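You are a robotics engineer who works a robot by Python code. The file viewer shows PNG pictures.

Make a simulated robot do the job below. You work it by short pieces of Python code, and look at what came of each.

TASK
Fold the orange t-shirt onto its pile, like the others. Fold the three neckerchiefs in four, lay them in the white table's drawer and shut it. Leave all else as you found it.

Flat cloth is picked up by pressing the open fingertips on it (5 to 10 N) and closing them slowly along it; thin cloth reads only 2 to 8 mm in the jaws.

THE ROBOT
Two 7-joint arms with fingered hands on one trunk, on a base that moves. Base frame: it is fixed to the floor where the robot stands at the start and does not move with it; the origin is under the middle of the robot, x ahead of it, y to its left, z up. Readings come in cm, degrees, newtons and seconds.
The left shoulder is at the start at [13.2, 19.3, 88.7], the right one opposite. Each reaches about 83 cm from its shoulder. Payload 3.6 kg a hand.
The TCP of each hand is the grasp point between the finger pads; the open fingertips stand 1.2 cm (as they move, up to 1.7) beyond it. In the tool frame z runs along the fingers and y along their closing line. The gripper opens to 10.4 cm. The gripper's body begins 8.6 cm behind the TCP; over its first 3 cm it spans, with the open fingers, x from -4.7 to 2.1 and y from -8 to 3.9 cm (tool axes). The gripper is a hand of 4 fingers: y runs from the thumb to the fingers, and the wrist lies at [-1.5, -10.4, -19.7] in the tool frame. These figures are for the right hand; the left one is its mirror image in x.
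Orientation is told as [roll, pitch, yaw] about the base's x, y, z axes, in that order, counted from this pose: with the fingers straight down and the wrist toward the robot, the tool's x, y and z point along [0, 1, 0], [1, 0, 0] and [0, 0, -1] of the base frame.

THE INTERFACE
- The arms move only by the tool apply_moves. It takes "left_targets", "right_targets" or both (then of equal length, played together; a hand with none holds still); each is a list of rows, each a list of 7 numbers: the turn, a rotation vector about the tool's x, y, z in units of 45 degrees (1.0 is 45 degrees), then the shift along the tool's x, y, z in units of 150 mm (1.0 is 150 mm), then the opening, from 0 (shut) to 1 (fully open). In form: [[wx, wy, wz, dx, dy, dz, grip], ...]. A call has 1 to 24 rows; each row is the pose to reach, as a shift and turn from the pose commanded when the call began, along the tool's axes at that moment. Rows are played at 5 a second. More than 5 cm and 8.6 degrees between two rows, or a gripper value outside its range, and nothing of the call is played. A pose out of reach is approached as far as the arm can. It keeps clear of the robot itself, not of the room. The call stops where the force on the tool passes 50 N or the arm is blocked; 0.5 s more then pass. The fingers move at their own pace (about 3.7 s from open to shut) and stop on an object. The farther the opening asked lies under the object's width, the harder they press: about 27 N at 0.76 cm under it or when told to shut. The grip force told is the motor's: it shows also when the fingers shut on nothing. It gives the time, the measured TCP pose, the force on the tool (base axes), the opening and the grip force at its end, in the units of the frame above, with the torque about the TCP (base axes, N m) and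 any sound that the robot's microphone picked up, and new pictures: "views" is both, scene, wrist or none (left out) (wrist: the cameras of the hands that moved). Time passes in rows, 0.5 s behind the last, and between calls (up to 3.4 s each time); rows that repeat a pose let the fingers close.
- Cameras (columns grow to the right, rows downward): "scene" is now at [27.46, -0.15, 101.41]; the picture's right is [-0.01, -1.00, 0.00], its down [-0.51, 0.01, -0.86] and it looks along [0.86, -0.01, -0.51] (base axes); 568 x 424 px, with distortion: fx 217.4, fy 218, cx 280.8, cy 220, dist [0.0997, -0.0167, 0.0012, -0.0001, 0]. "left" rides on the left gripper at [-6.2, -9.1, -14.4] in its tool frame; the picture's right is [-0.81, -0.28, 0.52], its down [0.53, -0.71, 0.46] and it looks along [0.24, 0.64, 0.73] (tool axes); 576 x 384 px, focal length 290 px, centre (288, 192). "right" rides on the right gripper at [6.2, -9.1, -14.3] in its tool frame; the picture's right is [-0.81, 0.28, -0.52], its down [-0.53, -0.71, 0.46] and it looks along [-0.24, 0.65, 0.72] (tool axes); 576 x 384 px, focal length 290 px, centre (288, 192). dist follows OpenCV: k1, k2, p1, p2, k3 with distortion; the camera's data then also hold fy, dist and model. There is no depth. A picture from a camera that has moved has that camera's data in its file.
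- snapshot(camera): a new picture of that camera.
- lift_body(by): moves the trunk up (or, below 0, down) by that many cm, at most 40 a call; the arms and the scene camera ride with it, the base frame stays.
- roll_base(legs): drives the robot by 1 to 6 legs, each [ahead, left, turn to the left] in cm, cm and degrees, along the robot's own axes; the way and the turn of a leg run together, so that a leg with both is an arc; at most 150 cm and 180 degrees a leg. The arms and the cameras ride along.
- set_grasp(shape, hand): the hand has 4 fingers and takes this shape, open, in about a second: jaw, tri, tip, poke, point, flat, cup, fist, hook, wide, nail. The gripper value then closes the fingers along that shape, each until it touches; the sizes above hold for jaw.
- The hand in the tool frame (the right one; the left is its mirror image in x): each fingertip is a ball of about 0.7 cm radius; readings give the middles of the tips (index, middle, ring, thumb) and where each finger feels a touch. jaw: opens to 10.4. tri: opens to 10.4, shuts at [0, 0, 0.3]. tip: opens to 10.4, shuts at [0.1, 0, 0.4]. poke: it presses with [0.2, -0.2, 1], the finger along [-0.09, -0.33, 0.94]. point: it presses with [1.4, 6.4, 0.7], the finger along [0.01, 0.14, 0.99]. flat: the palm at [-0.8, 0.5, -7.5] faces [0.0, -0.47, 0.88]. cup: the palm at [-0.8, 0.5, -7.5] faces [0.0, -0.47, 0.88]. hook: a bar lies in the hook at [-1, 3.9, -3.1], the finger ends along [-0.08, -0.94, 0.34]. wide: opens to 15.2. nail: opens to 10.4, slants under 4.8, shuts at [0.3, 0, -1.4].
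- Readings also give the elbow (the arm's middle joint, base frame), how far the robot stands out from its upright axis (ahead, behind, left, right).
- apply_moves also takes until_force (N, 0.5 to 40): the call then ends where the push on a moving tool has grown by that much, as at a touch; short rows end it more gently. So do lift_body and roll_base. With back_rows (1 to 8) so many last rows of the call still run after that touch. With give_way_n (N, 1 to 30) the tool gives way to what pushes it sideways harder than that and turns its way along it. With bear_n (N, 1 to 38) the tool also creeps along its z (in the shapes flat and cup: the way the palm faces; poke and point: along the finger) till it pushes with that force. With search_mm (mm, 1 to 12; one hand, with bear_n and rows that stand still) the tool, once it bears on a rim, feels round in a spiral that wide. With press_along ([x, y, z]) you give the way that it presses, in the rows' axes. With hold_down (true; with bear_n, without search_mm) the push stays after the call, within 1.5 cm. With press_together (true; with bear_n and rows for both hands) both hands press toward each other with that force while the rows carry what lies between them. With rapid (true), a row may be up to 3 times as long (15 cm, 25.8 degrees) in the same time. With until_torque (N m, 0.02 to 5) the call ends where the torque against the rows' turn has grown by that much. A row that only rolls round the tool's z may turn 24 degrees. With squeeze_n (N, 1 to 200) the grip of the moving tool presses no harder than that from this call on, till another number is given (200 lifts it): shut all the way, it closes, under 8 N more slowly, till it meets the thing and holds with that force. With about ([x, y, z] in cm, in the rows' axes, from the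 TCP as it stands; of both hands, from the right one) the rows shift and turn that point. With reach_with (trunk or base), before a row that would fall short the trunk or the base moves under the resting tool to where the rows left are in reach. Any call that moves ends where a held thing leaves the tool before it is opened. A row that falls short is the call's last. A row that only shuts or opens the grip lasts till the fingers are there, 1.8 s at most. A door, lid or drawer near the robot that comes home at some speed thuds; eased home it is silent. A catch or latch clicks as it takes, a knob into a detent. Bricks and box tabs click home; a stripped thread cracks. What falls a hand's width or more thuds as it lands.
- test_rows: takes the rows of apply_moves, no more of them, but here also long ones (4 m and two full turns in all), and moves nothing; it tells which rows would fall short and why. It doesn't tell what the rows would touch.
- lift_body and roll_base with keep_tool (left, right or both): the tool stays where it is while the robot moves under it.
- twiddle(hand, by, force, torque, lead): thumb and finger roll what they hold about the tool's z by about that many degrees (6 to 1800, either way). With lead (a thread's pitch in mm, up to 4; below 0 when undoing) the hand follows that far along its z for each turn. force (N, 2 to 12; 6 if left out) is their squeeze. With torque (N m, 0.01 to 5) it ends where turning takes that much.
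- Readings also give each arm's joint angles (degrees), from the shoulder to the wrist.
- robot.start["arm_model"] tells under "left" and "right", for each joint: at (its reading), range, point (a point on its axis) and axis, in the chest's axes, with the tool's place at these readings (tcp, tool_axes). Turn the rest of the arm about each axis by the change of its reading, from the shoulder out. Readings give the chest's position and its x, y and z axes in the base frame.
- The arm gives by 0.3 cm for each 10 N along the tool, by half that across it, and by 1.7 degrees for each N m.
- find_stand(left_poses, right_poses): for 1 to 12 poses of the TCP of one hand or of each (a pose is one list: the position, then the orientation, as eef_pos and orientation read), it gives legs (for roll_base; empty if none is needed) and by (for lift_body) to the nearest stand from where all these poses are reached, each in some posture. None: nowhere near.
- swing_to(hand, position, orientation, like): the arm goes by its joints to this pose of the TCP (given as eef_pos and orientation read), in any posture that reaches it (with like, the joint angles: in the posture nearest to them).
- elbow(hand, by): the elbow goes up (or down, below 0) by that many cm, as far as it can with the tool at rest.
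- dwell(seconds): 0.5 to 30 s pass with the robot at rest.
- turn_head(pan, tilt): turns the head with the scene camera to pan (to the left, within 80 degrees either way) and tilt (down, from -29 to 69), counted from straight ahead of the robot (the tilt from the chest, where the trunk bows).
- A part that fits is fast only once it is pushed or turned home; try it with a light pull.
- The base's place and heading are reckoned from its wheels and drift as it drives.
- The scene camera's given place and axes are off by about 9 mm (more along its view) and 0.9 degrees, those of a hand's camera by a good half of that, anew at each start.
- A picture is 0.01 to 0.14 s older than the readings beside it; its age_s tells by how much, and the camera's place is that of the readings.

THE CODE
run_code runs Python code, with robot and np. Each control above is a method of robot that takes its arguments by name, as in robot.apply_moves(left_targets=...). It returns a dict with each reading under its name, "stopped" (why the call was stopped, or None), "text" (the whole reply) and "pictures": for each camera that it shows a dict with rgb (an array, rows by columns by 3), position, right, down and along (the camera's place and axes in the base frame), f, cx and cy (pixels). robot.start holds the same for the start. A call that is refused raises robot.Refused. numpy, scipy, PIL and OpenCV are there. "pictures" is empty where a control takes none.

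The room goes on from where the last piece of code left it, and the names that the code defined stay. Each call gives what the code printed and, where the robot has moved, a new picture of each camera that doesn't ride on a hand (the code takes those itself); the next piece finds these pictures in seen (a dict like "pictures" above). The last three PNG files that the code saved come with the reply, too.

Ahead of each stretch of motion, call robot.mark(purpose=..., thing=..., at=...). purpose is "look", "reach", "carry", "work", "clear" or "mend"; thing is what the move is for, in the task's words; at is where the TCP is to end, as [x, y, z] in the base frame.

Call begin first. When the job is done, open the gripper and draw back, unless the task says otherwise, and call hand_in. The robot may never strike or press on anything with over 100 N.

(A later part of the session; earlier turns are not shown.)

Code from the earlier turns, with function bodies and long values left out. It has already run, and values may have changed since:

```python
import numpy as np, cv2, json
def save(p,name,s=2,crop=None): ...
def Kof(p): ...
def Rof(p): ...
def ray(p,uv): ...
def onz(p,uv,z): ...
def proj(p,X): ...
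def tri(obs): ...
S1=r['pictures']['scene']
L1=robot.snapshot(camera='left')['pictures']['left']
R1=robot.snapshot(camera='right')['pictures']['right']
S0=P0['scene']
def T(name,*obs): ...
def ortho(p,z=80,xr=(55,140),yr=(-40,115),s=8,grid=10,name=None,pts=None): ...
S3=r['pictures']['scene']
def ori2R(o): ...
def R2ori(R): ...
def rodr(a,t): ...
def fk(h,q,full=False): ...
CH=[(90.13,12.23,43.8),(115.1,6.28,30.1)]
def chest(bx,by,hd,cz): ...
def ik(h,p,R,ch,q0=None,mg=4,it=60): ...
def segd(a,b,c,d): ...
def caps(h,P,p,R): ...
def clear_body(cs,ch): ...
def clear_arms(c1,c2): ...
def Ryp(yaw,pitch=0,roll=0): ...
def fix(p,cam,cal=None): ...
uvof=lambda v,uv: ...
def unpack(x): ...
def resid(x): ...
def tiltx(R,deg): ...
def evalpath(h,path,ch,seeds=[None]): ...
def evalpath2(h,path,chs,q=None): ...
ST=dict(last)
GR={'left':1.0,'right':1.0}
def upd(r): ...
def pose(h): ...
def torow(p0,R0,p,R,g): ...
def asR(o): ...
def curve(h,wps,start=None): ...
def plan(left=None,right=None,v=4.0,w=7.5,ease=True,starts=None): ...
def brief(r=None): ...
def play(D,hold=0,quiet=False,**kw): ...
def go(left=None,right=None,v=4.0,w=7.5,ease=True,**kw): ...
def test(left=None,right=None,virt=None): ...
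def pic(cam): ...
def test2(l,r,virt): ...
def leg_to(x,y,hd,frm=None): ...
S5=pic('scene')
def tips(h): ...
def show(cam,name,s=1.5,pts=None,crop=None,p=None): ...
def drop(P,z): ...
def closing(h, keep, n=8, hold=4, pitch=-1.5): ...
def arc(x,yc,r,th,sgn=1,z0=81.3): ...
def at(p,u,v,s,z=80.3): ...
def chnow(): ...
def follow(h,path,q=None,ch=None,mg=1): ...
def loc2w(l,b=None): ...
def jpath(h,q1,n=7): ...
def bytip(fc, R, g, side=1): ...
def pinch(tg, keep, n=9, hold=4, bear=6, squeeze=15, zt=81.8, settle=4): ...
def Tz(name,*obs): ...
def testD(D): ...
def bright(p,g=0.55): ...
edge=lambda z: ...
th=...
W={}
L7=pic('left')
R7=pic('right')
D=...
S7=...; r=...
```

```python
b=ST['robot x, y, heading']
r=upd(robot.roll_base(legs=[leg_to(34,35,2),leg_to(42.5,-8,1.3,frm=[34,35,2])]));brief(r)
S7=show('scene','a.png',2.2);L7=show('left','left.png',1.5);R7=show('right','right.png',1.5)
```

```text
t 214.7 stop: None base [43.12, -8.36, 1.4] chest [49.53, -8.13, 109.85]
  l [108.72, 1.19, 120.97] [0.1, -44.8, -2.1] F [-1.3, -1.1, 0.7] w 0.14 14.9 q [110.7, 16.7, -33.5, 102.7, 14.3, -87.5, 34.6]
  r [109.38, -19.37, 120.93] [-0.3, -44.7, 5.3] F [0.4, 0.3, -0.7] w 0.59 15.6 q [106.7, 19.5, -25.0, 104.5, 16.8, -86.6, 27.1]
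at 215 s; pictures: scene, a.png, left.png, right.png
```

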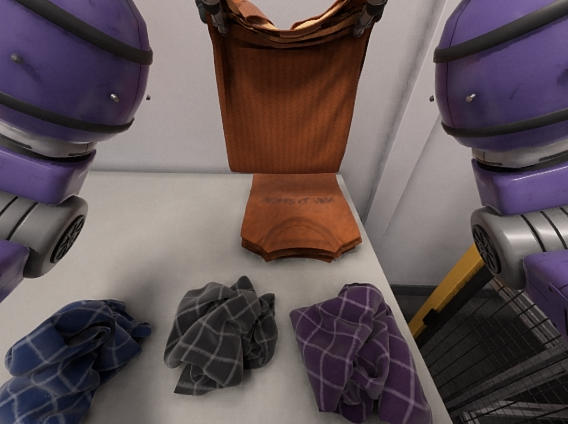

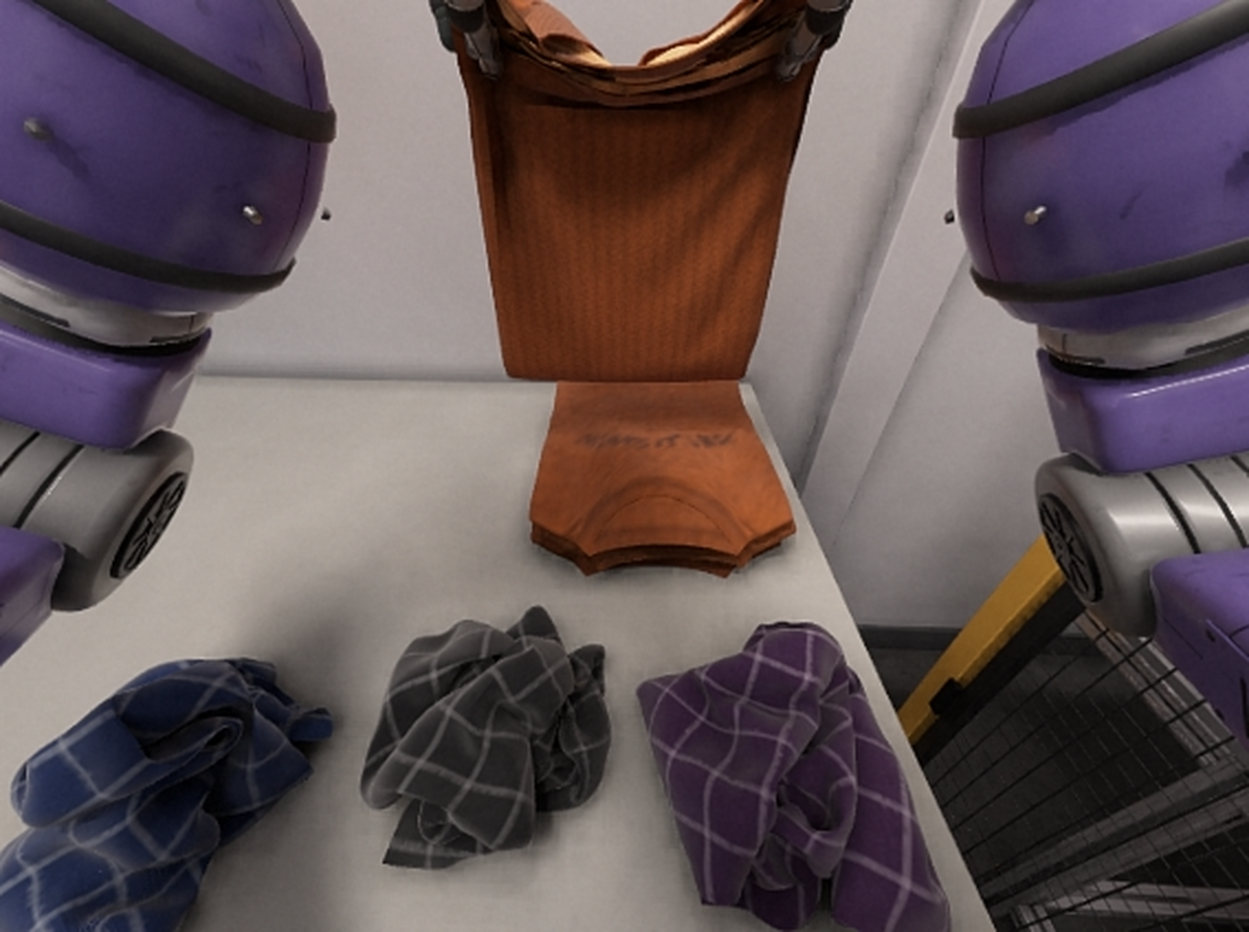

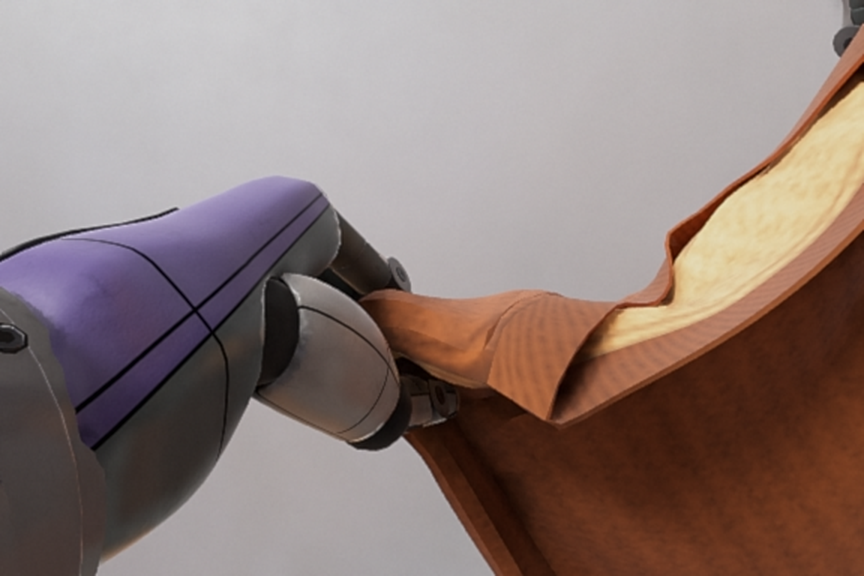

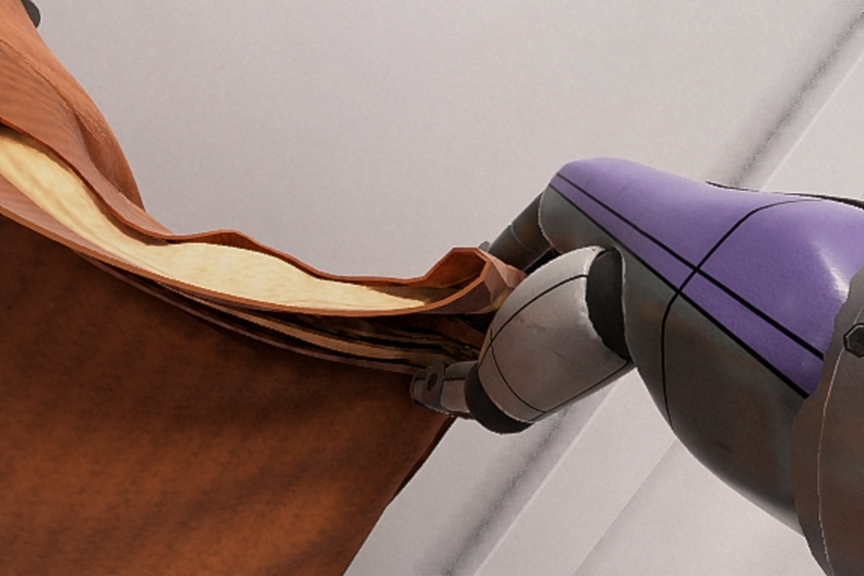

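```python
R1f=fix(R1,'right');S1f=fix(S1,'scene');L1f=fix(L1,'left');S0f=fix(S0,'scene')
Tz('pile top shoulder L',(R1f,92,182,5,(170,0)),(S1f,127,290,6,(255,100)),(S0f,100,268,8,(260,115)))
Tz('pile top shoulder R',(R1f,643,587,5,(170,0)),(S1f,560,282,6,(255,100)),(S0f,800,250,8,(260,115)))
Tz('pile top collar L',(R1f,175,350,5,(170,0)),(S1f,228,335,6,(255,100)),(S0f,268,328,8,(260,115)))
Tz('pile top collar R',(R1f,487,567,5,(170,0)),(S1f,472,330,6,(255,100)),(S0f,660,325,8,(260,115)))
for n,u,v in [('shL',530,519),('shR',793,520),('cL',586,556),('cR',738,556),('midL',556,385),('midR',738,385)]: print(n,at(S7,u,v,2.2,85.3))
for n,u,v in [('tableR',750,385),('tableR2',995,930),('tableB',200,377)]: print(n,at(S7,u,v,2.2,80))
def onx(p,u,v,s,x):
    r=ray(p,(np.array([u,v])+.5)/s-.5)[0];o=p['position'];return o+r*(x-o[0])/r[0]
for x in [109,110,111]: print(onx(S7,507,378,2.2,x),onx(S7,746,377,2.2,x))
```

```text
pile top shoulder L [97.14  0.43 85.01] [0.11 0.2  0.14]
pile top shoulder R [ 97.01 -26.92  85.37] [0.24 0.19 0.22]
pile top collar L [93.27 -5.91 83.81] [0.14 0.15 0.06]
pile top collar R [ 93.88 -20.98  83.66] [0.06 0.11 0.09]
shL [98.57  1.48 85.3 ]
shR [ 99.21 -25.81  85.3 ]
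cL [93.66 -4.73 85.3 ]
cR [ 94.1  -19.35  85.3 ]
midL [126.98   2.21  85.3 ]
midR [127.66 -24.88  85.3 ]
tableR [137.43 -29.39  80.  ]
tableR2 [ 70.24 -30.94  80.  ]
tableB [135.82  61.24  80.  ]
[109.     4.35  95.88] [109.   -20.8   96.37]
[110.     4.63  95.34] [110.   -21.07  95.85]
[111.     4.91  94.81] [111.   -21.34  95.33]
at 215 s; pictures: none, as the robot has not moved
```

```python
def both(x,yc,z,pt,yl=-3,yr=5,half=10.35,dx=0.3): return ([x-dx,yc+half,z],Ryp(yl,pt)),([x+dx,yc-half,z],Ryp(yr,pt))
W=[both(121,-11.3,118,-48),both(127.6,-12.1,113,-50),both(127.4,-12.1,111.2,-50),both(124,-12.2,109.5,-48)]
W2=[both(118,-12.3,104.8,-44),both(110,-12.4,97.3,-38),both(103.8,-12.5,90.8,-32),both(101.4,-12.6,88.3,-30)]
follow('left',[w[0] for w in W+W2]);follow('right',[w[1] for w in W+W2])
D=plan([w[0] for w in W],[w[1] for w in W],v=2.0)
if testD(D):
    r=play(D);S7=show('scene','a.png',4,crop=(180,40,420,290))
```

```text
l [120.7   -0.95 118.  ] [112.   9. -37.  74.   8. -61.  34.] e0.0 elb [ 82.  15. 105.]
l [127.3   -1.75 113.  ] [113.   3. -39.  52.   2. -41.  37.] e0.0 elb [ 82.  12. 105.]
l [127.1   -1.75 111.2 ] [110.   4. -39.  54.   1. -41.  38.] e0.0 elb [ 82.  12. 104.]
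l [123.7   -1.85 109.5 ] [105.   8. -39.  68.   1. -50.  38.] e0.0 elb [ 81.  14. 101.]
l [117.7   -1.95 104.8 ] [ 95.  13. -39.  88.   1. -62.  40.] e0.0 elb [79. 17. 96.]
l [109.7   -2.05  97.3 ] [ 82.  18. -41. 107.  -2. -73.  43.] e0.0 elb [75. 20. 90.]
l [103.5   -2.15  90.8 ] [ 72.  21. -43. 118.  -4. -79.  45.] e0.0 elb [71. 21. 87.]
l [101.1   -2.25  88.3 ] [ 68.  22. -44. 121.  -5. -81.  47.] e0.0 elb [69. 22. 86.]
r [121.3  -21.65 118.  ] [107.  17. -26.  78.  15. -59.  21.] e0.0 elb [ 82. -34. 103.]
r [127.9  -22.45 113.  ] [108.  14. -27.  58.  14. -40.  19.] e0.0 elb [ 82. -33. 103.]
r [127.7  -22.45 111.2 ] [105.  14. -27.  60.  13. -39.  20.] e0.0 elb [ 82. -33. 102.]
r [124.3  -22.55 109.5 ] [ 99.  17. -26.  74.  12. -48.  22.] e0.0 elb [ 81. -35.  99.]
r [118.3  -22.65 104.8 ] [ 88.  22. -25.  93.  11. -58.  26.] e0.0 elb [ 77. -37.  94.]
r [110.3  -22.75  97.3 ] [ 73.  27. -24. 112.  10. -67.  31.] e0.0 elb [ 72. -40.  89.]
r [104.1  -22.85  90.8 ] [ 61.  31. -23. 123.   8. -71.  34.] e0.0 elb [ 67. -42.  86.]
r [101.7  -22.95  88.3 ] [ 56.  32. -23. 126.   7. -71.  35.] e0.0 elb [ 65. -43.  85.]
['every row is in reach']
t 219.2 stop: None base [43.12, -8.38, 1.4] chest [49.54, -8.15, 109.93]
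  l [123.65, -1.92, 109.54] [-0.1, -48.1, -2.9] F [-0.9, -1.3, 0.8] w 0.13 14.9 q [104.2, 7.6, -38.5, 68.8, 0.7, -50.2, 38.1]
  r [124.31, -22.57, 109.48] [0.0, -48.3, 4.9] F [1.4, 0.4, -0.7] w 0.59 15.2 q [98.5, 17.0, -25.7, 73.9, 11.6, -47.4, 22.1]
   > left joints allow a turn about the tool's z of: [80.0, -70.0]
   > right joints allow a turn about the tool's z of: [90.0, -70.0]
at 219 s; pictures: scene, a.png
```

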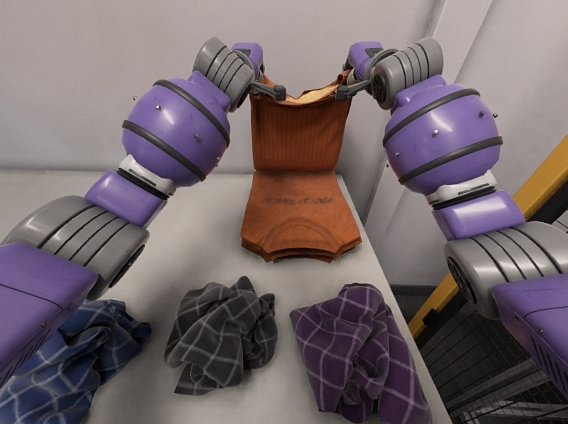

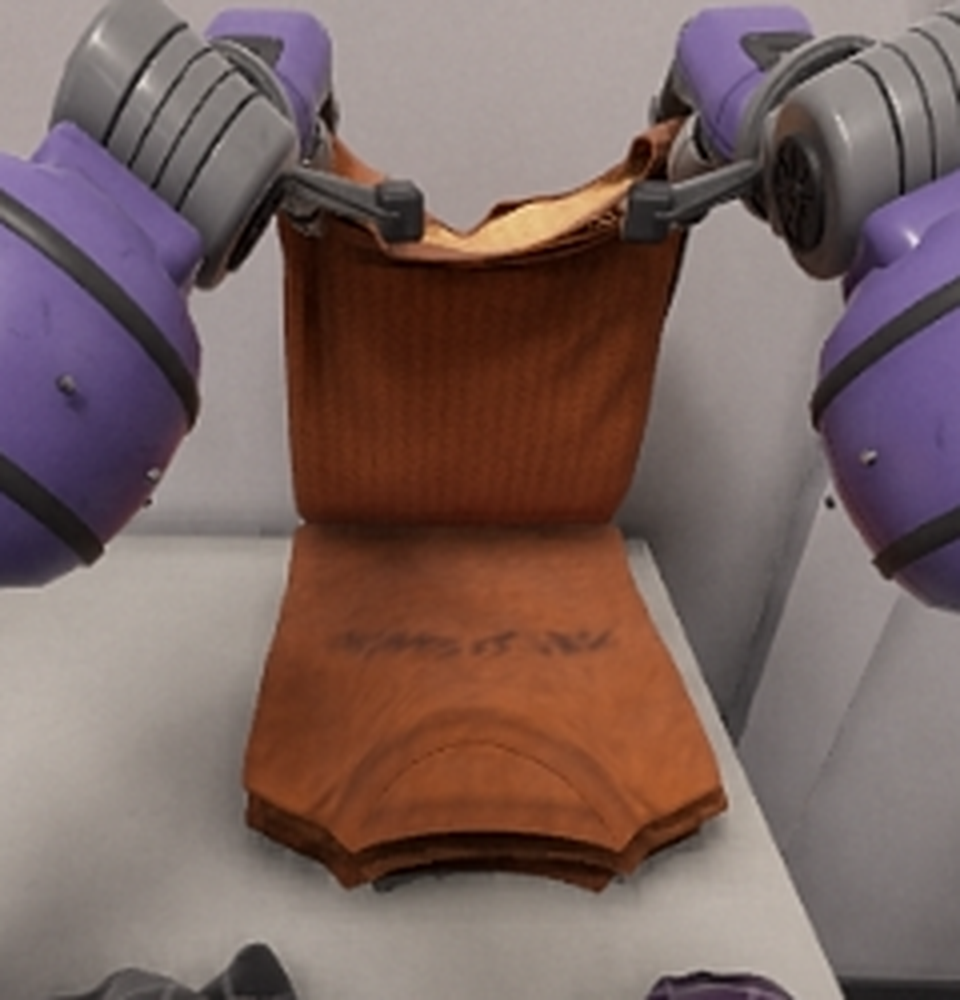

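```python
for b,cz in [((43.1,-8.4,1.4),118),((28,-8.7,1.4),110),((33,-8.6,1.4),116)]:
    print(b,cz);ch=chest(*b,cz)
    follow('left',[w[0] for w in W2[1:]],ch=ch);follow('right',[w[1] for w in W2[1:]],ch=ch)
```

```text
(43.1, -8.4, 1.4) 118
l [109.7   -2.05  97.3 ] [ 68.  20. -43. 104. -10. -63.  48.] e0.0 elb [71. 20. 95.]
l [103.5   -2.15  90.8 ] [ 58.  22. -45. 112. -13. -67.  51.] e0.0 elb [67. 21. 92.]
l [101.1   -2.25  88.3 ] [ 54.  23. -47. 115. -14. -68.  52.] e0.0 elb [65. 22. 91.]
r [110.3  -22.75  97.3 ] [ 58.  27. -25. 109.   2. -55.  33.] e0.0 elb [ 68. -40.  94.]
r [104.1  -22.85  90.8 ] [ 46.  29. -24. 117.  -0. -57.  36.] e0.0 elb [ 63. -41.  91.]
r [101.7  -22.95  88.3 ] [ 41.  30. -24. 119.  -2. -57.  37.] e0.0 elb [ 61. -42.  91.]
(28, -8.7, 1.4) 110
l [109.7   -2.05  97.3 ] [ 98.   7. -40.  61.   3. -46.  38.] e0.0 elb [65. 13. 98.]
l [103.5   -2.15  90.8 ] [ 87.  12. -41.  79.   2. -57.  40.] e0.0 elb [62. 16. 92.]
l [101.1   -2.25  88.3 ] [ 83.  13. -42.  84.   1. -60.  41.] e0.0 elb [61. 17. 91.]
r [110.3  -22.75  97.3 ] [ 93.  16. -28.  66.  13. -44.  21.] e0.0 elb [ 64. -34.  96.]
r [104.1  -22.85  90.8 ] [ 81.  20. -28.  83.  12. -53.  25.] e0.0 elb [ 61. -37.  91.]
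r [101.7  -22.95  88.3 ] [ 76.  22. -27.  88.  11. -55.  26.] e0.0 elb [ 59. -38.  89.]
(33, -8.6, 1.4) 116
l [109.7   -2.05  97.3 ] [ 82.  12. -42.  77.  -4. -50.  44.] e0.0 elb [66. 16. 98.]
l [103.5   -2.15  90.8 ] [ 72.  16. -43.  89.  -5. -57.  46.] e0.0 elb [63. 18. 94.]
l [101.1   -2.25  88.3 ] [ 68.  17. -44.  93.  -6. -59.  47.] e0.0 elb [61. 18. 93.]
r [110.3  -22.75  97.3 ] [ 76.  20. -27.  81.   7. -45.  27.] e0.0 elb [ 65. -36.  96.]
r [104.1  -22.85  90.8 ] [ 64.  23. -27.  94.   6. -51.  30.] e0.0 elb [ 61. -38.  92.]
r [101.7  -22.95  88.3 ] [ 60.  24. -27.  97.   5. -52.  31.] e0.0 elb [ 59. -39.  91.]
at 219 s; pictures: none, as the robot has not moved
```

```python
r=upd(robot.lift_body(by=9,keep_tool='both'));brief(r)
r=upd(robot.elbow(hand='left',by=6));brief(r);print(r['left_elbow'],r['right_elbow'],r['chest axes'])
W2=[both(118,-12.3,104.8,-40),both(110,-12.4,97.3,-31),both(103.8,-12.5,90.8,-25),both(101.4,-12.6,88.3,-23)]
follow('left',[w[0] for w in W2]);follow('right',[w[1] for w in W2]);
```

```text
t 221.6 stop: None base [43.12, -8.38, 1.4] chest [47.98, -8.19, 118.39]
  l [123.67, -1.91, 109.42] [-0.1, -48.1, -2.9] F [-1.2, -1.3, 0.8] w 0.13 14.7 q [91.4, 7.4, -40.8, 64.0, -7.6, -40.4, 45.7]
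  r [124.28, -22.56, 109.4] [0.0, -47.8, 4.8] F [1.0, 0.8, -0.7] w 0.59 15.6 q [85.5, 16.2, -26.6, 69.4, 6.6, -36.9, 25.3]
t 222.9 stop: None base [43.12, -8.38, 1.4] chest [47.97, -8.19, 118.43]
  l [123.67, -1.89, 109.47] [-0.1, -48.1, -2.8] F [-1.2, -1.6, 0.6] w 0.13 15.1 q [103.9, 16.0, -68.9, 64.0, -1.5, -41.8, 70.4]
  r [124.28, -22.54, 109.48] [0.0, -47.8, 4.8] F [0.9, 0.4, -0.5] w 0.59 15.5 q [85.5, 16.2, -26.6, 69.4, 6.6, -36.9, 25.3]
[79.1, 17.9, 111.2] [77.5, -34.1, 103.6] [[0.8859, 0.0245, -0.4631], [-0.0276, 0.9996, 0.0], [0.463, 0.0128, 0.8863]]
l [117.7   -1.95 104.8 ] [100.  23. -70.  82.   6. -54.  68.] e0.0 elb [ 78.  22. 109.]
l [109.7   -2.05  97.3 ] [ 92.  29. -72.  98.   7. -65.  70.] e0.0 elb [ 75.  25. 106.]
l [103.5   -2.15  90.8 ] [ 85.  32. -75. 107.   5. -71.  74.] e0.0 elb [ 73.  26. 103.]
l [101.1   -2.25  88.3 ] [ 83.  33. -76. 110.   4. -72.  75.] e0.0 elb [ 72.  26. 102.]
r [118.3  -22.65 104.8 ] [ 76.  21. -26.  86.   9. -50.  27.] e0.0 elb [ 74. -37. 100.]
r [110.3  -22.75  97.3 ] [ 63.  26. -26. 103.   9. -61.  30.] e0.0 elb [ 69. -39.  96.]
r [104.1  -22.85  90.8 ] [ 52.  29. -26. 112.   7. -64.  33.] e0.0 elb [ 64. -41.  93.]
r [101.7  -22.95  88.3 ] [ 47.  30. -26. 114.   6. -64.  34.] e0.0 elb [ 62. -41.  92.]
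at 223 s; pictures: scene
```

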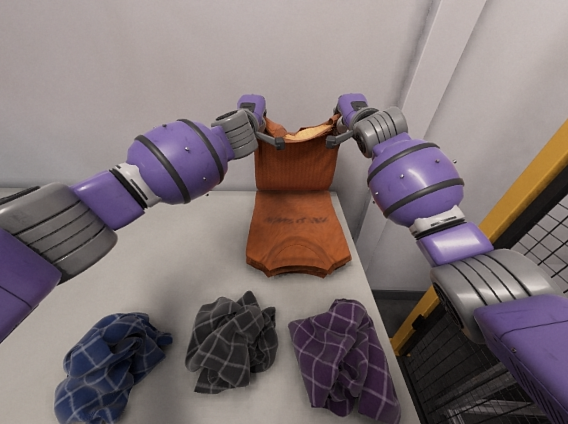

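```python
CH.append((118.43,4.85,27.6))
D=plan([w[0] for w in W2],[w[1] for w in W2],v=2.5)
if testD(D):
    r=play(D);S7=show('scene','a.png',6,crop=(210,160,390,310));L7=show('left','left.png',1.5);R7=show('right','right.png',1.5)
```

```text
['every row is in reach']
t 226.4 stop: None base [43.13, -8.38, 1.4] chest [47.95, -8.18, 118.44]
  l [101.07, -2.12, 88.46] [-0.1, -23.2, -2.9] F [1.0, -0.8, 2.8] w 0.13 15.0 q [82.4, 33.5, -76.1, 109.9, 3.4, -72.3, 75.4]
  r [101.81, -23.07, 88.47] [0.1, -23.5, 5.1] F [3.0, 1.2, 3.5] w 0.36 14.9 q [46.9, 30.1, -25.6, 114.2, 6.5, -63.1, 34.2]
   > left joints allow a turn about the tool's z of: [60.0, -70.0]
   > right joints allow a turn about the tool's z of: [100.0, -230.0]
at 227 s; pictures: scene, a.png, left.png, right.png
```

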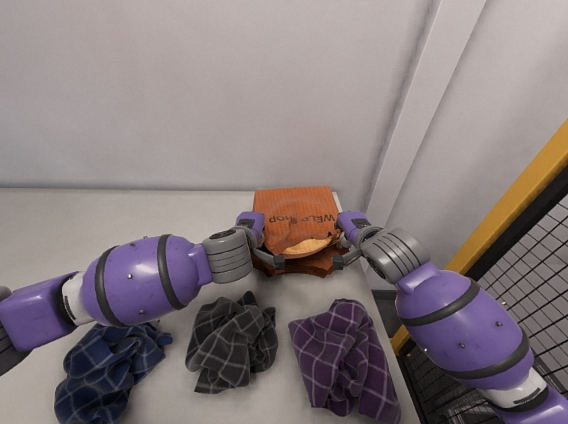

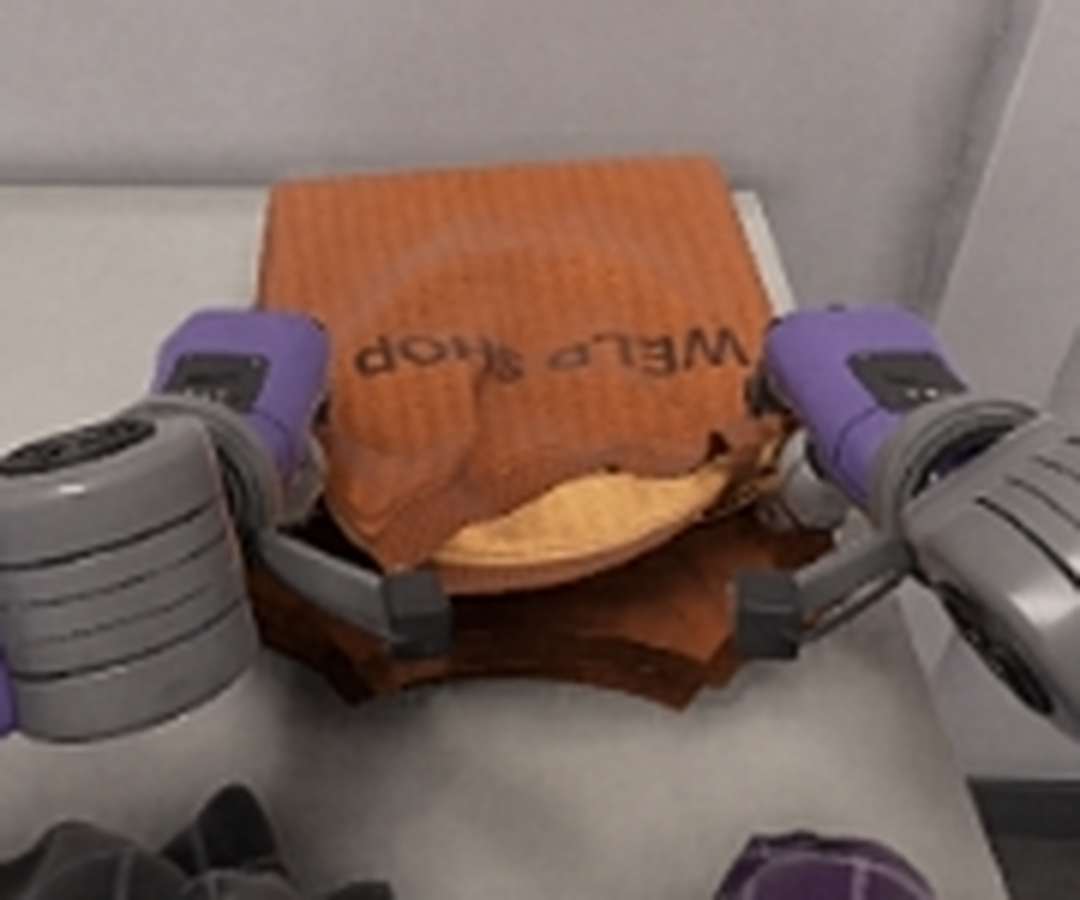

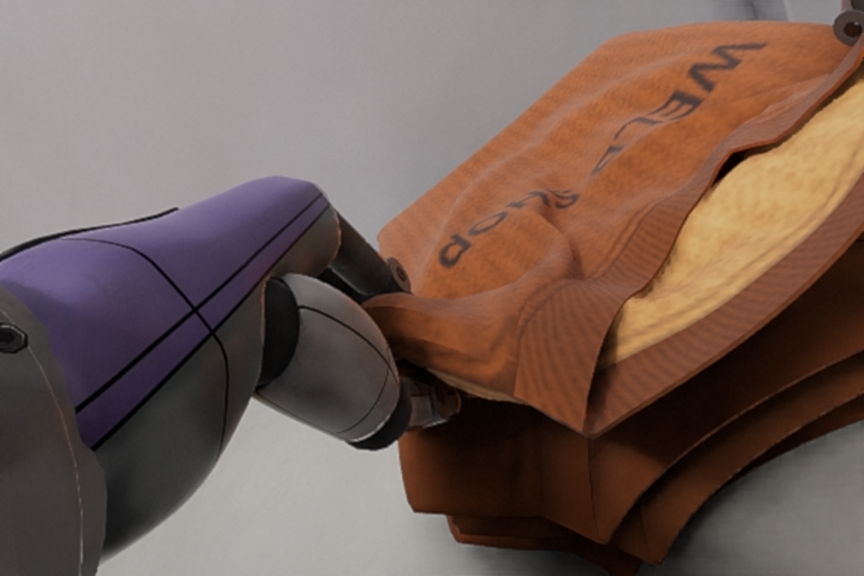

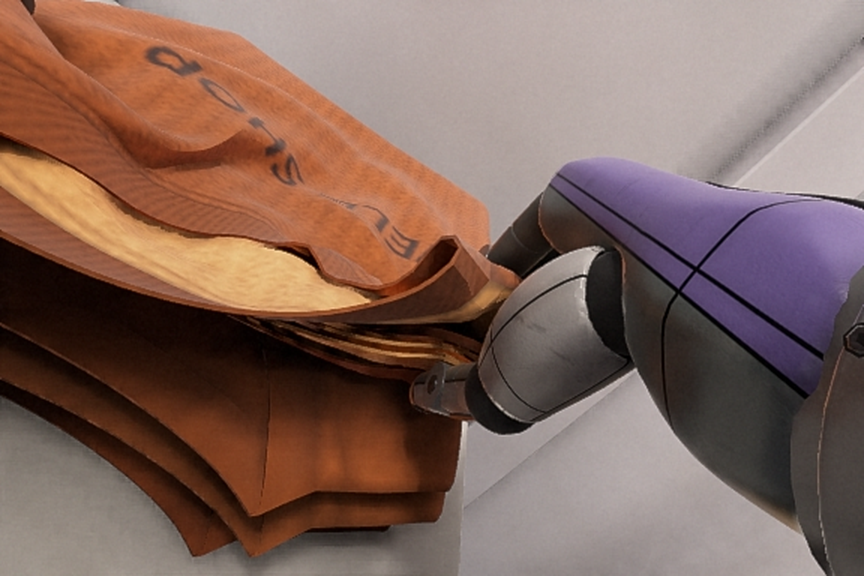

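```python
Tz('far L',(S7,272,185,6,(210,160)),(L7,379,235,1.5,(0,0)),(R7,232,32,1.5,(0,0)))
Tz('far R',(S7,715,157,6,(210,160)),(L7,612,36,1.5,(0,0)),(R7,485,205,1.5,(0,0)))
Tz('collar L',(S7,395,585,6,(210,160)),(L7,590,438,1.5,(0,0)))
Tz('pile collar L',(L7,601,543,1.5,(0,0)),(S7,362,672,6,(210,160)))
Tz('pile collar R',(R7,250,514,1.5,(0,0)),(S7,703,662,6,(210,160)))
print(at(R7,452,490,1.5,85.2),at(L7,412,511,1.5,85.2))
```

```text
far L [125.96   1.82  87.79] [0.22 0.22 0.38]
far R [126.71 -23.9   89.43] [0.13 0.08 0.06]
collar L [94.28 -6.66 89.35] [0.19 0.19]
pile collar L [95.22 -4.9  82.99] [0.21 0.21]
pile collar R [ 96.15 -19.85  82.72] [0.07 0.07]
[ 99.34 -26.23  85.2 ] [98.35  1.34 85.2 ]
at 227 s; pictures: none, as the robot has not moved
```

```python
robot.mark(purpose='clear',thing='orange t-shirt on its pile',at=[92,-25,103])
W={}
for h,yaw in [('left',-3),('right',5)]:
    t0=tips(h)[3];y=pose(h)[0][1];sg=1 if h=='left' else -1
    W[h]=[(bytip([t0[0]+dx,y+sg*dy,t0[2]+dz],Ryp(yaw,pt),g,-1),Ryp(yaw,pt),g) for dx,dy,dz,g,pt in [(-0.3,0,0,.16,-28),(-1.2,0,-0.2,.33,-36),(-3,0.2,-0.3,.48,-42),(-6.5,0.8,-0.2,.55,-42)]]
D=plan(W['left'],W['right'],v=0.9,w=3)
GR['left']=GR['right']=.55
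D2=plan([([94,0,96],Ryp(-3,-34),.55),([94,9,104],Ryp(-3,-20),.55)],[([94.5,-24.5,96],Ryp(5,-34),.55),([94.5,-26,104],Ryp(5,-20),.55)],starts={h:D[h][-1][:2] for h in D})
GR['left']=GR['right']=0
for h in D: D[h]+=D2[h]
follow('right',D['right'][::3])
if testD(D):
    r=play(D);S7=show('scene','a.png',6,crop=(210,160,390,310));L7=show('left','left.png',1.5);R7=show('right','right.png',1.5)
```

```text
r [101.74 -23.03  88.52] [ 46.  30. -25. 115.   5. -62.  35.] e0.0 elb [ 62. -42.  92.]
r [101.39 -22.92  88.97] [ 39.  29. -24. 117.  -5. -52.  38.] e0.0 elb [ 59. -41.  91.]
r [ 99.68 -23.1   89.77] [ 31.  28. -21. 120. -16. -43.  43.] e0.0 elb [ 55. -41.  90.]
r [ 97.06 -23.57  90.07] [ 26.  30. -19. 126. -17. -44.  43.] e0.0 elb [ 53. -42.  90.]
r [ 94.58 -24.37  95.19] [ 33.  36. -18. 137.  -2. -63.  40.] e0.0 elb [ 56. -45.  92.]
r [ 94.5  -25.81 103.16] [ 58.  38. -16. 137.  25. -93.  36.] e0.0 elb [ 66. -46.  97.]
['every row is in reach']
t 231.2 stop: None base [43.12, -8.38, 1.4] chest [47.96, -8.2, 118.43]
  l [94.03, 8.96, 104.03] [0.2, -19.7, -3.4] F [-0.4, -0.7, 0.7] w 5.71 0.1 q [91.9, 57.6, -57.2, 134.9, 36.2, -82.2, 63.5]
  r [94.48, -25.93, 103.81] [0.0, -19.5, 5.2] F [0.5, 0.0, 0.0] w 5.66 0.1 q [60.6, 37.1, -15.4, 135.8, 28.2, -97.1, 34.3]
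   > left joints allow a turn about the tool's z of: [230.0, -100.0]
   > right joints allow a turn about the tool's z of: [30.0, -230.0]
at 231 s; pictures: scene, a.png, left.png, right.png
```

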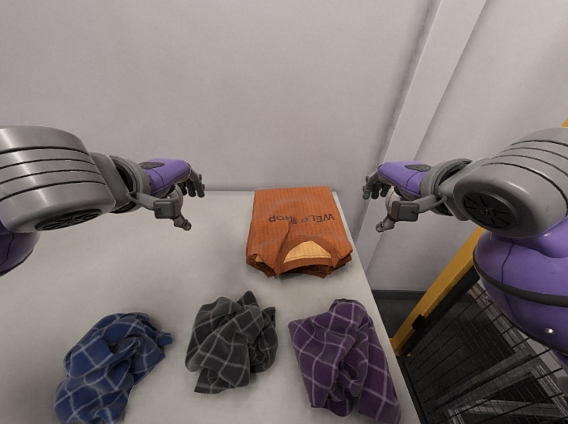

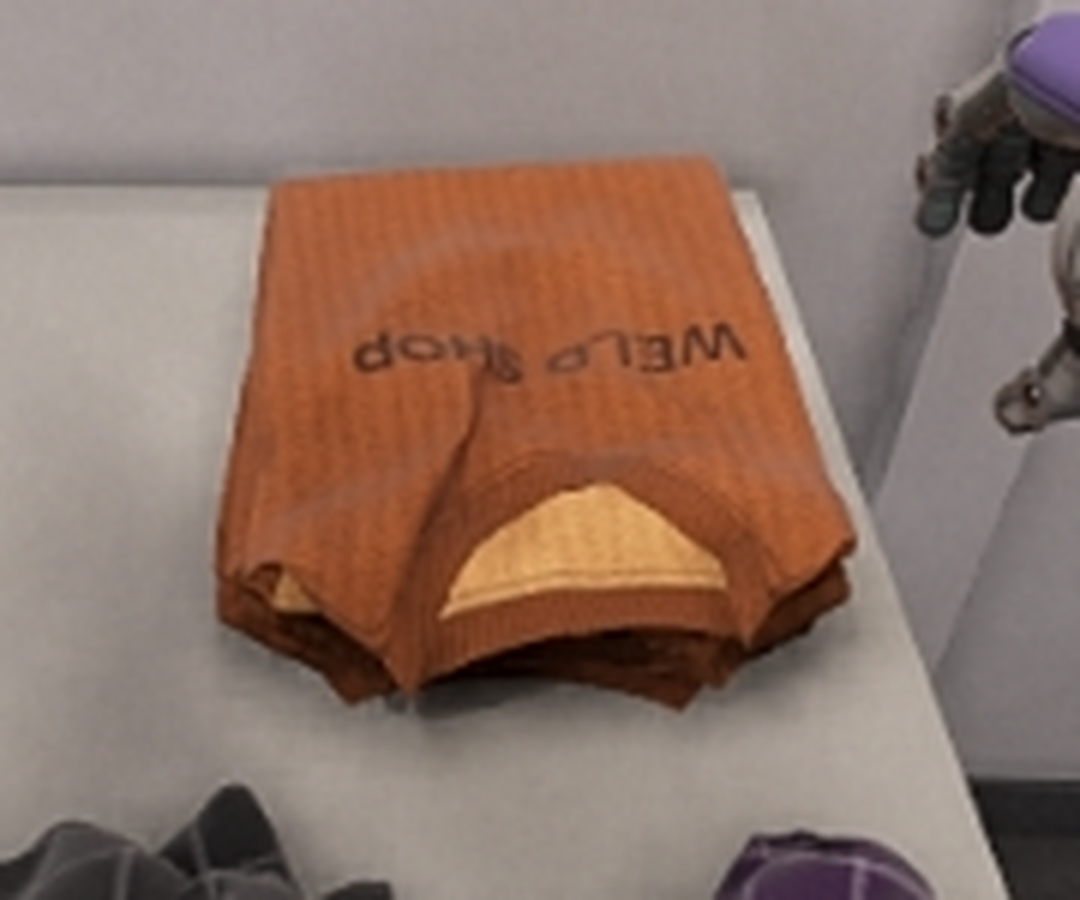

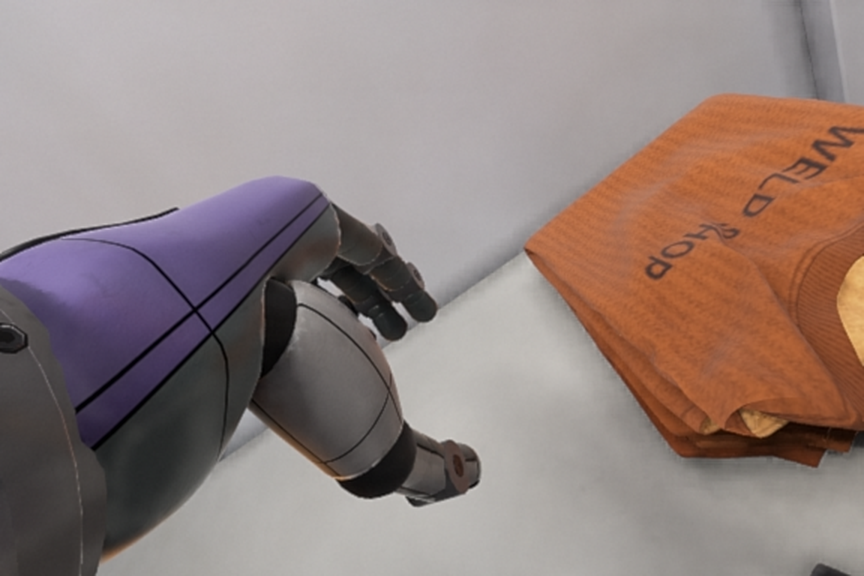

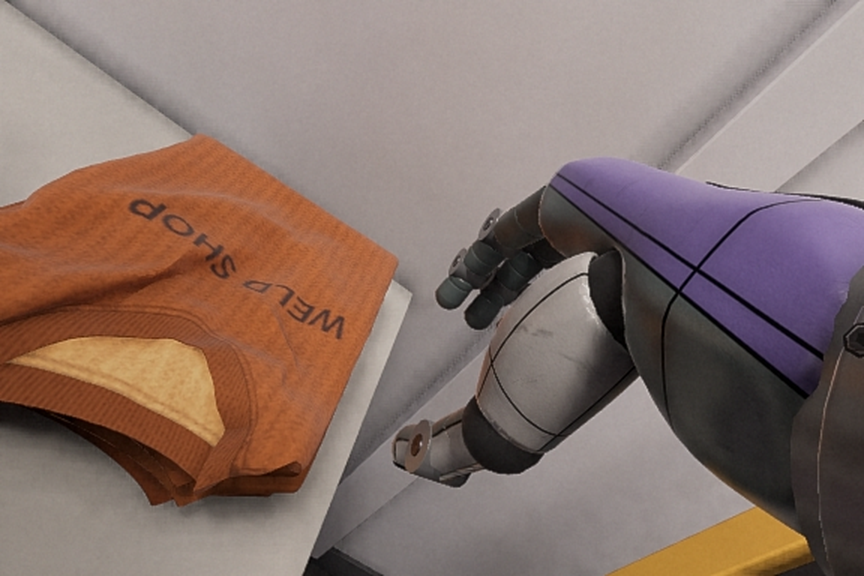

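```python
o0=(0,0)
Tz('P',(S7,360,362,6,(210,160)),(L7,648,272,1.5,o0),(R7,132,207,1.5,o0))
Tz('W',(S7,742,355,6,(210,160)),(R7,343,337,1.5,o0))
Tz('D',(S7,562,368,6,(210,160)),(L7,762,208,1.5,o0),(R7,252,287,1.5,o0))
Tz('collar tip L',(S7,412,692,6,(210,160)),(L7,858,432,1.5,o0))
Tz('collar tip R',(S7,748,643,6,(210,160)),(R7,194,499,1.5,o0))
Tz('shoulder R',(S7,857,541,6,(210,160)),(R7,303,468,1.5,o0))
Tz('shoulder L',(S7,275,562,6,(210,160)),(L7,742,408,1.5,o0))
Tz('neck',(S7,600,483,6,(210,160)),(R7,200,347,1.5,o0))
Tz('far R',(S7,715,158,6,(210,160)),(L7,716,95,1.5,o0),(R7,397,258,1.5,o0))
Tz('far L',(S7,272,185,6,(210,160)),(L7,524,246,1.5,o0),(R7,200,135,1.5,o0))
show('scene','a.png',4,crop=(35,275,200,424),p=bright(S7,.7));show('scene','b.png',7,crop=(170,275,300,410),p=bright(S7,.6));show('scene','c.png',7,crop=(280,285,410,424),p=bright(S7,.7))
```

```text
P [108.35  -4.36  89.27] [0.16 0.28 0.12]
W [112.28 -23.49  86.76] [0.09 0.09]
D [109.96 -14.43  87.63] [0.25 0.11 0.17]
collar tip L [95.33 -7.32 81.53] [0.19 0.19]
collar tip R [ 94.04 -20.93  86.62] [0.21 0.21]
shoulder R [ 97.02 -25.22  89.61] [0.12 0.12]
shoulder L [95.12 -1.85 89.9 ] [0.04 0.04]
neck [101.68 -15.37  87.99] [0.03 0.03]
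far R [127.52 -23.94  88.88] [0.06 0.12 0.12]
far L [126.25   1.97  87.42] [0.04 0.09 0.09]
at 231 s; pictures: a.png, b.png, c.png
```

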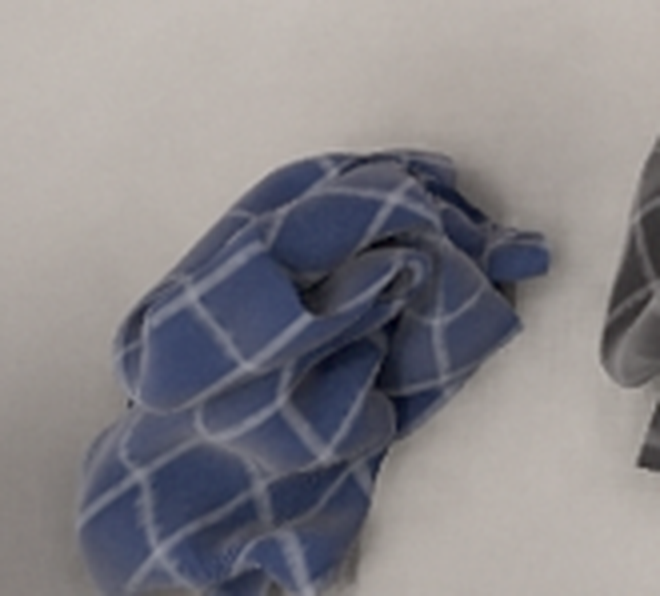

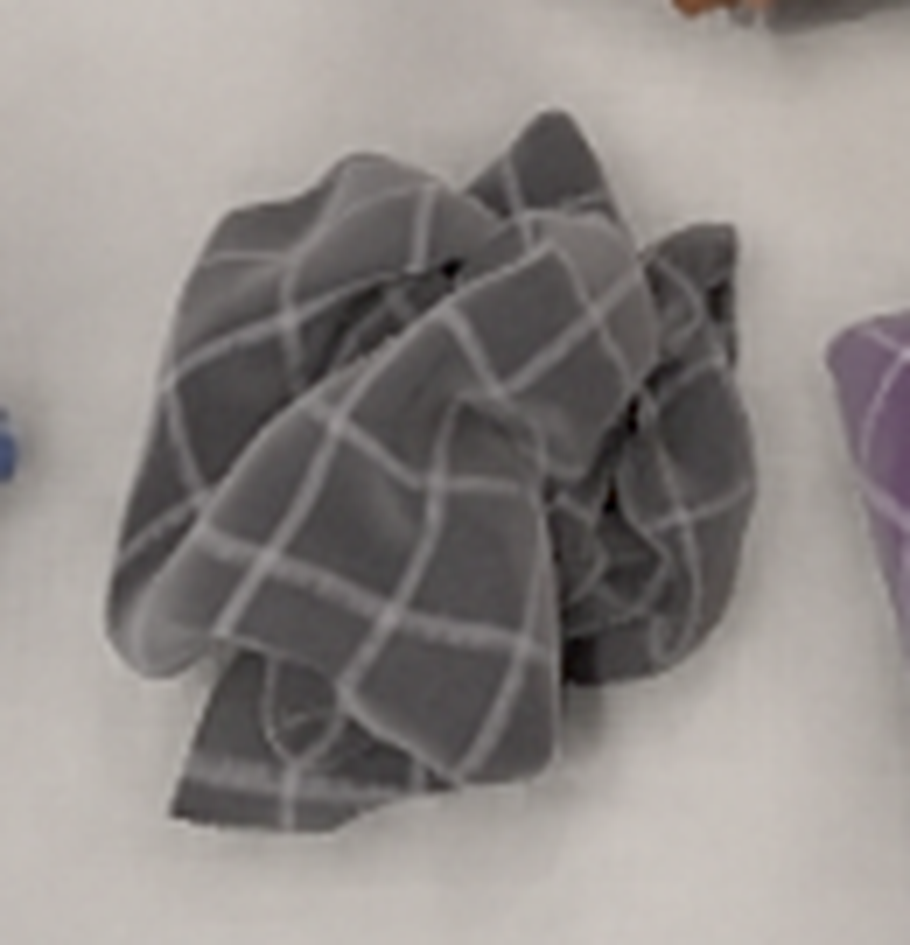

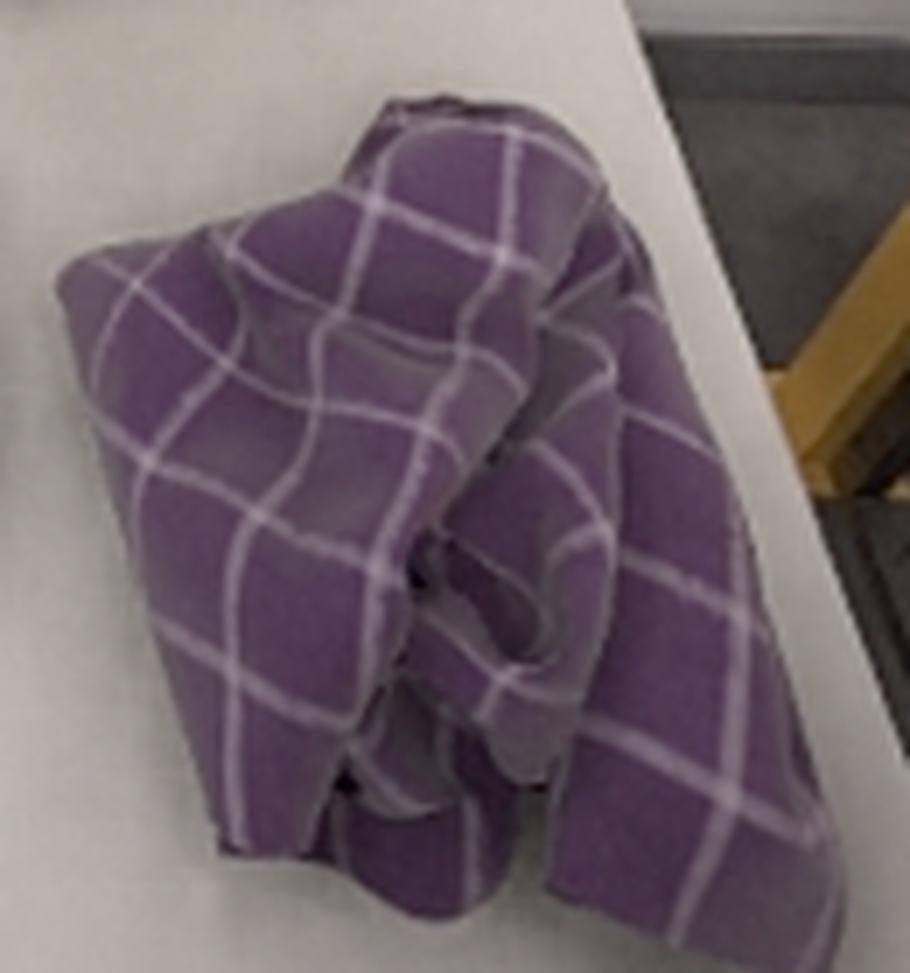

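```python
robot.mark(purpose='look',thing='blue neckerchief',at=[94,9,104])
r=upd(robot.turn_head(pan=40,tilt=55));S8=pic('scene')
c=proj(S8,[78,22,83]);print(c)
show('scene','a.png',7,crop=(int(c[0])-75,int(c[1])-70,int(c[0])+75,int(c[1])+70),p=bright(S8,.65))
c=proj(S5,[78,22,83]);show('scene','b.png',9,crop=(int(c[0])-50,int(c[1])-45,int(c[0])+50,int(c[1])+45),p=bright(S5,.65))
c=proj(L1f,[78,22,83]);show('scene','c.png',7,crop=(int(c[0])-65,int(c[1])-65,int(c[0])+65,int(c[1])+65),p=bright(L1f,.75))
```

```text
[255.45 215.14]
at 233 s; pictures: scene, a.png, b.png, c.png
```

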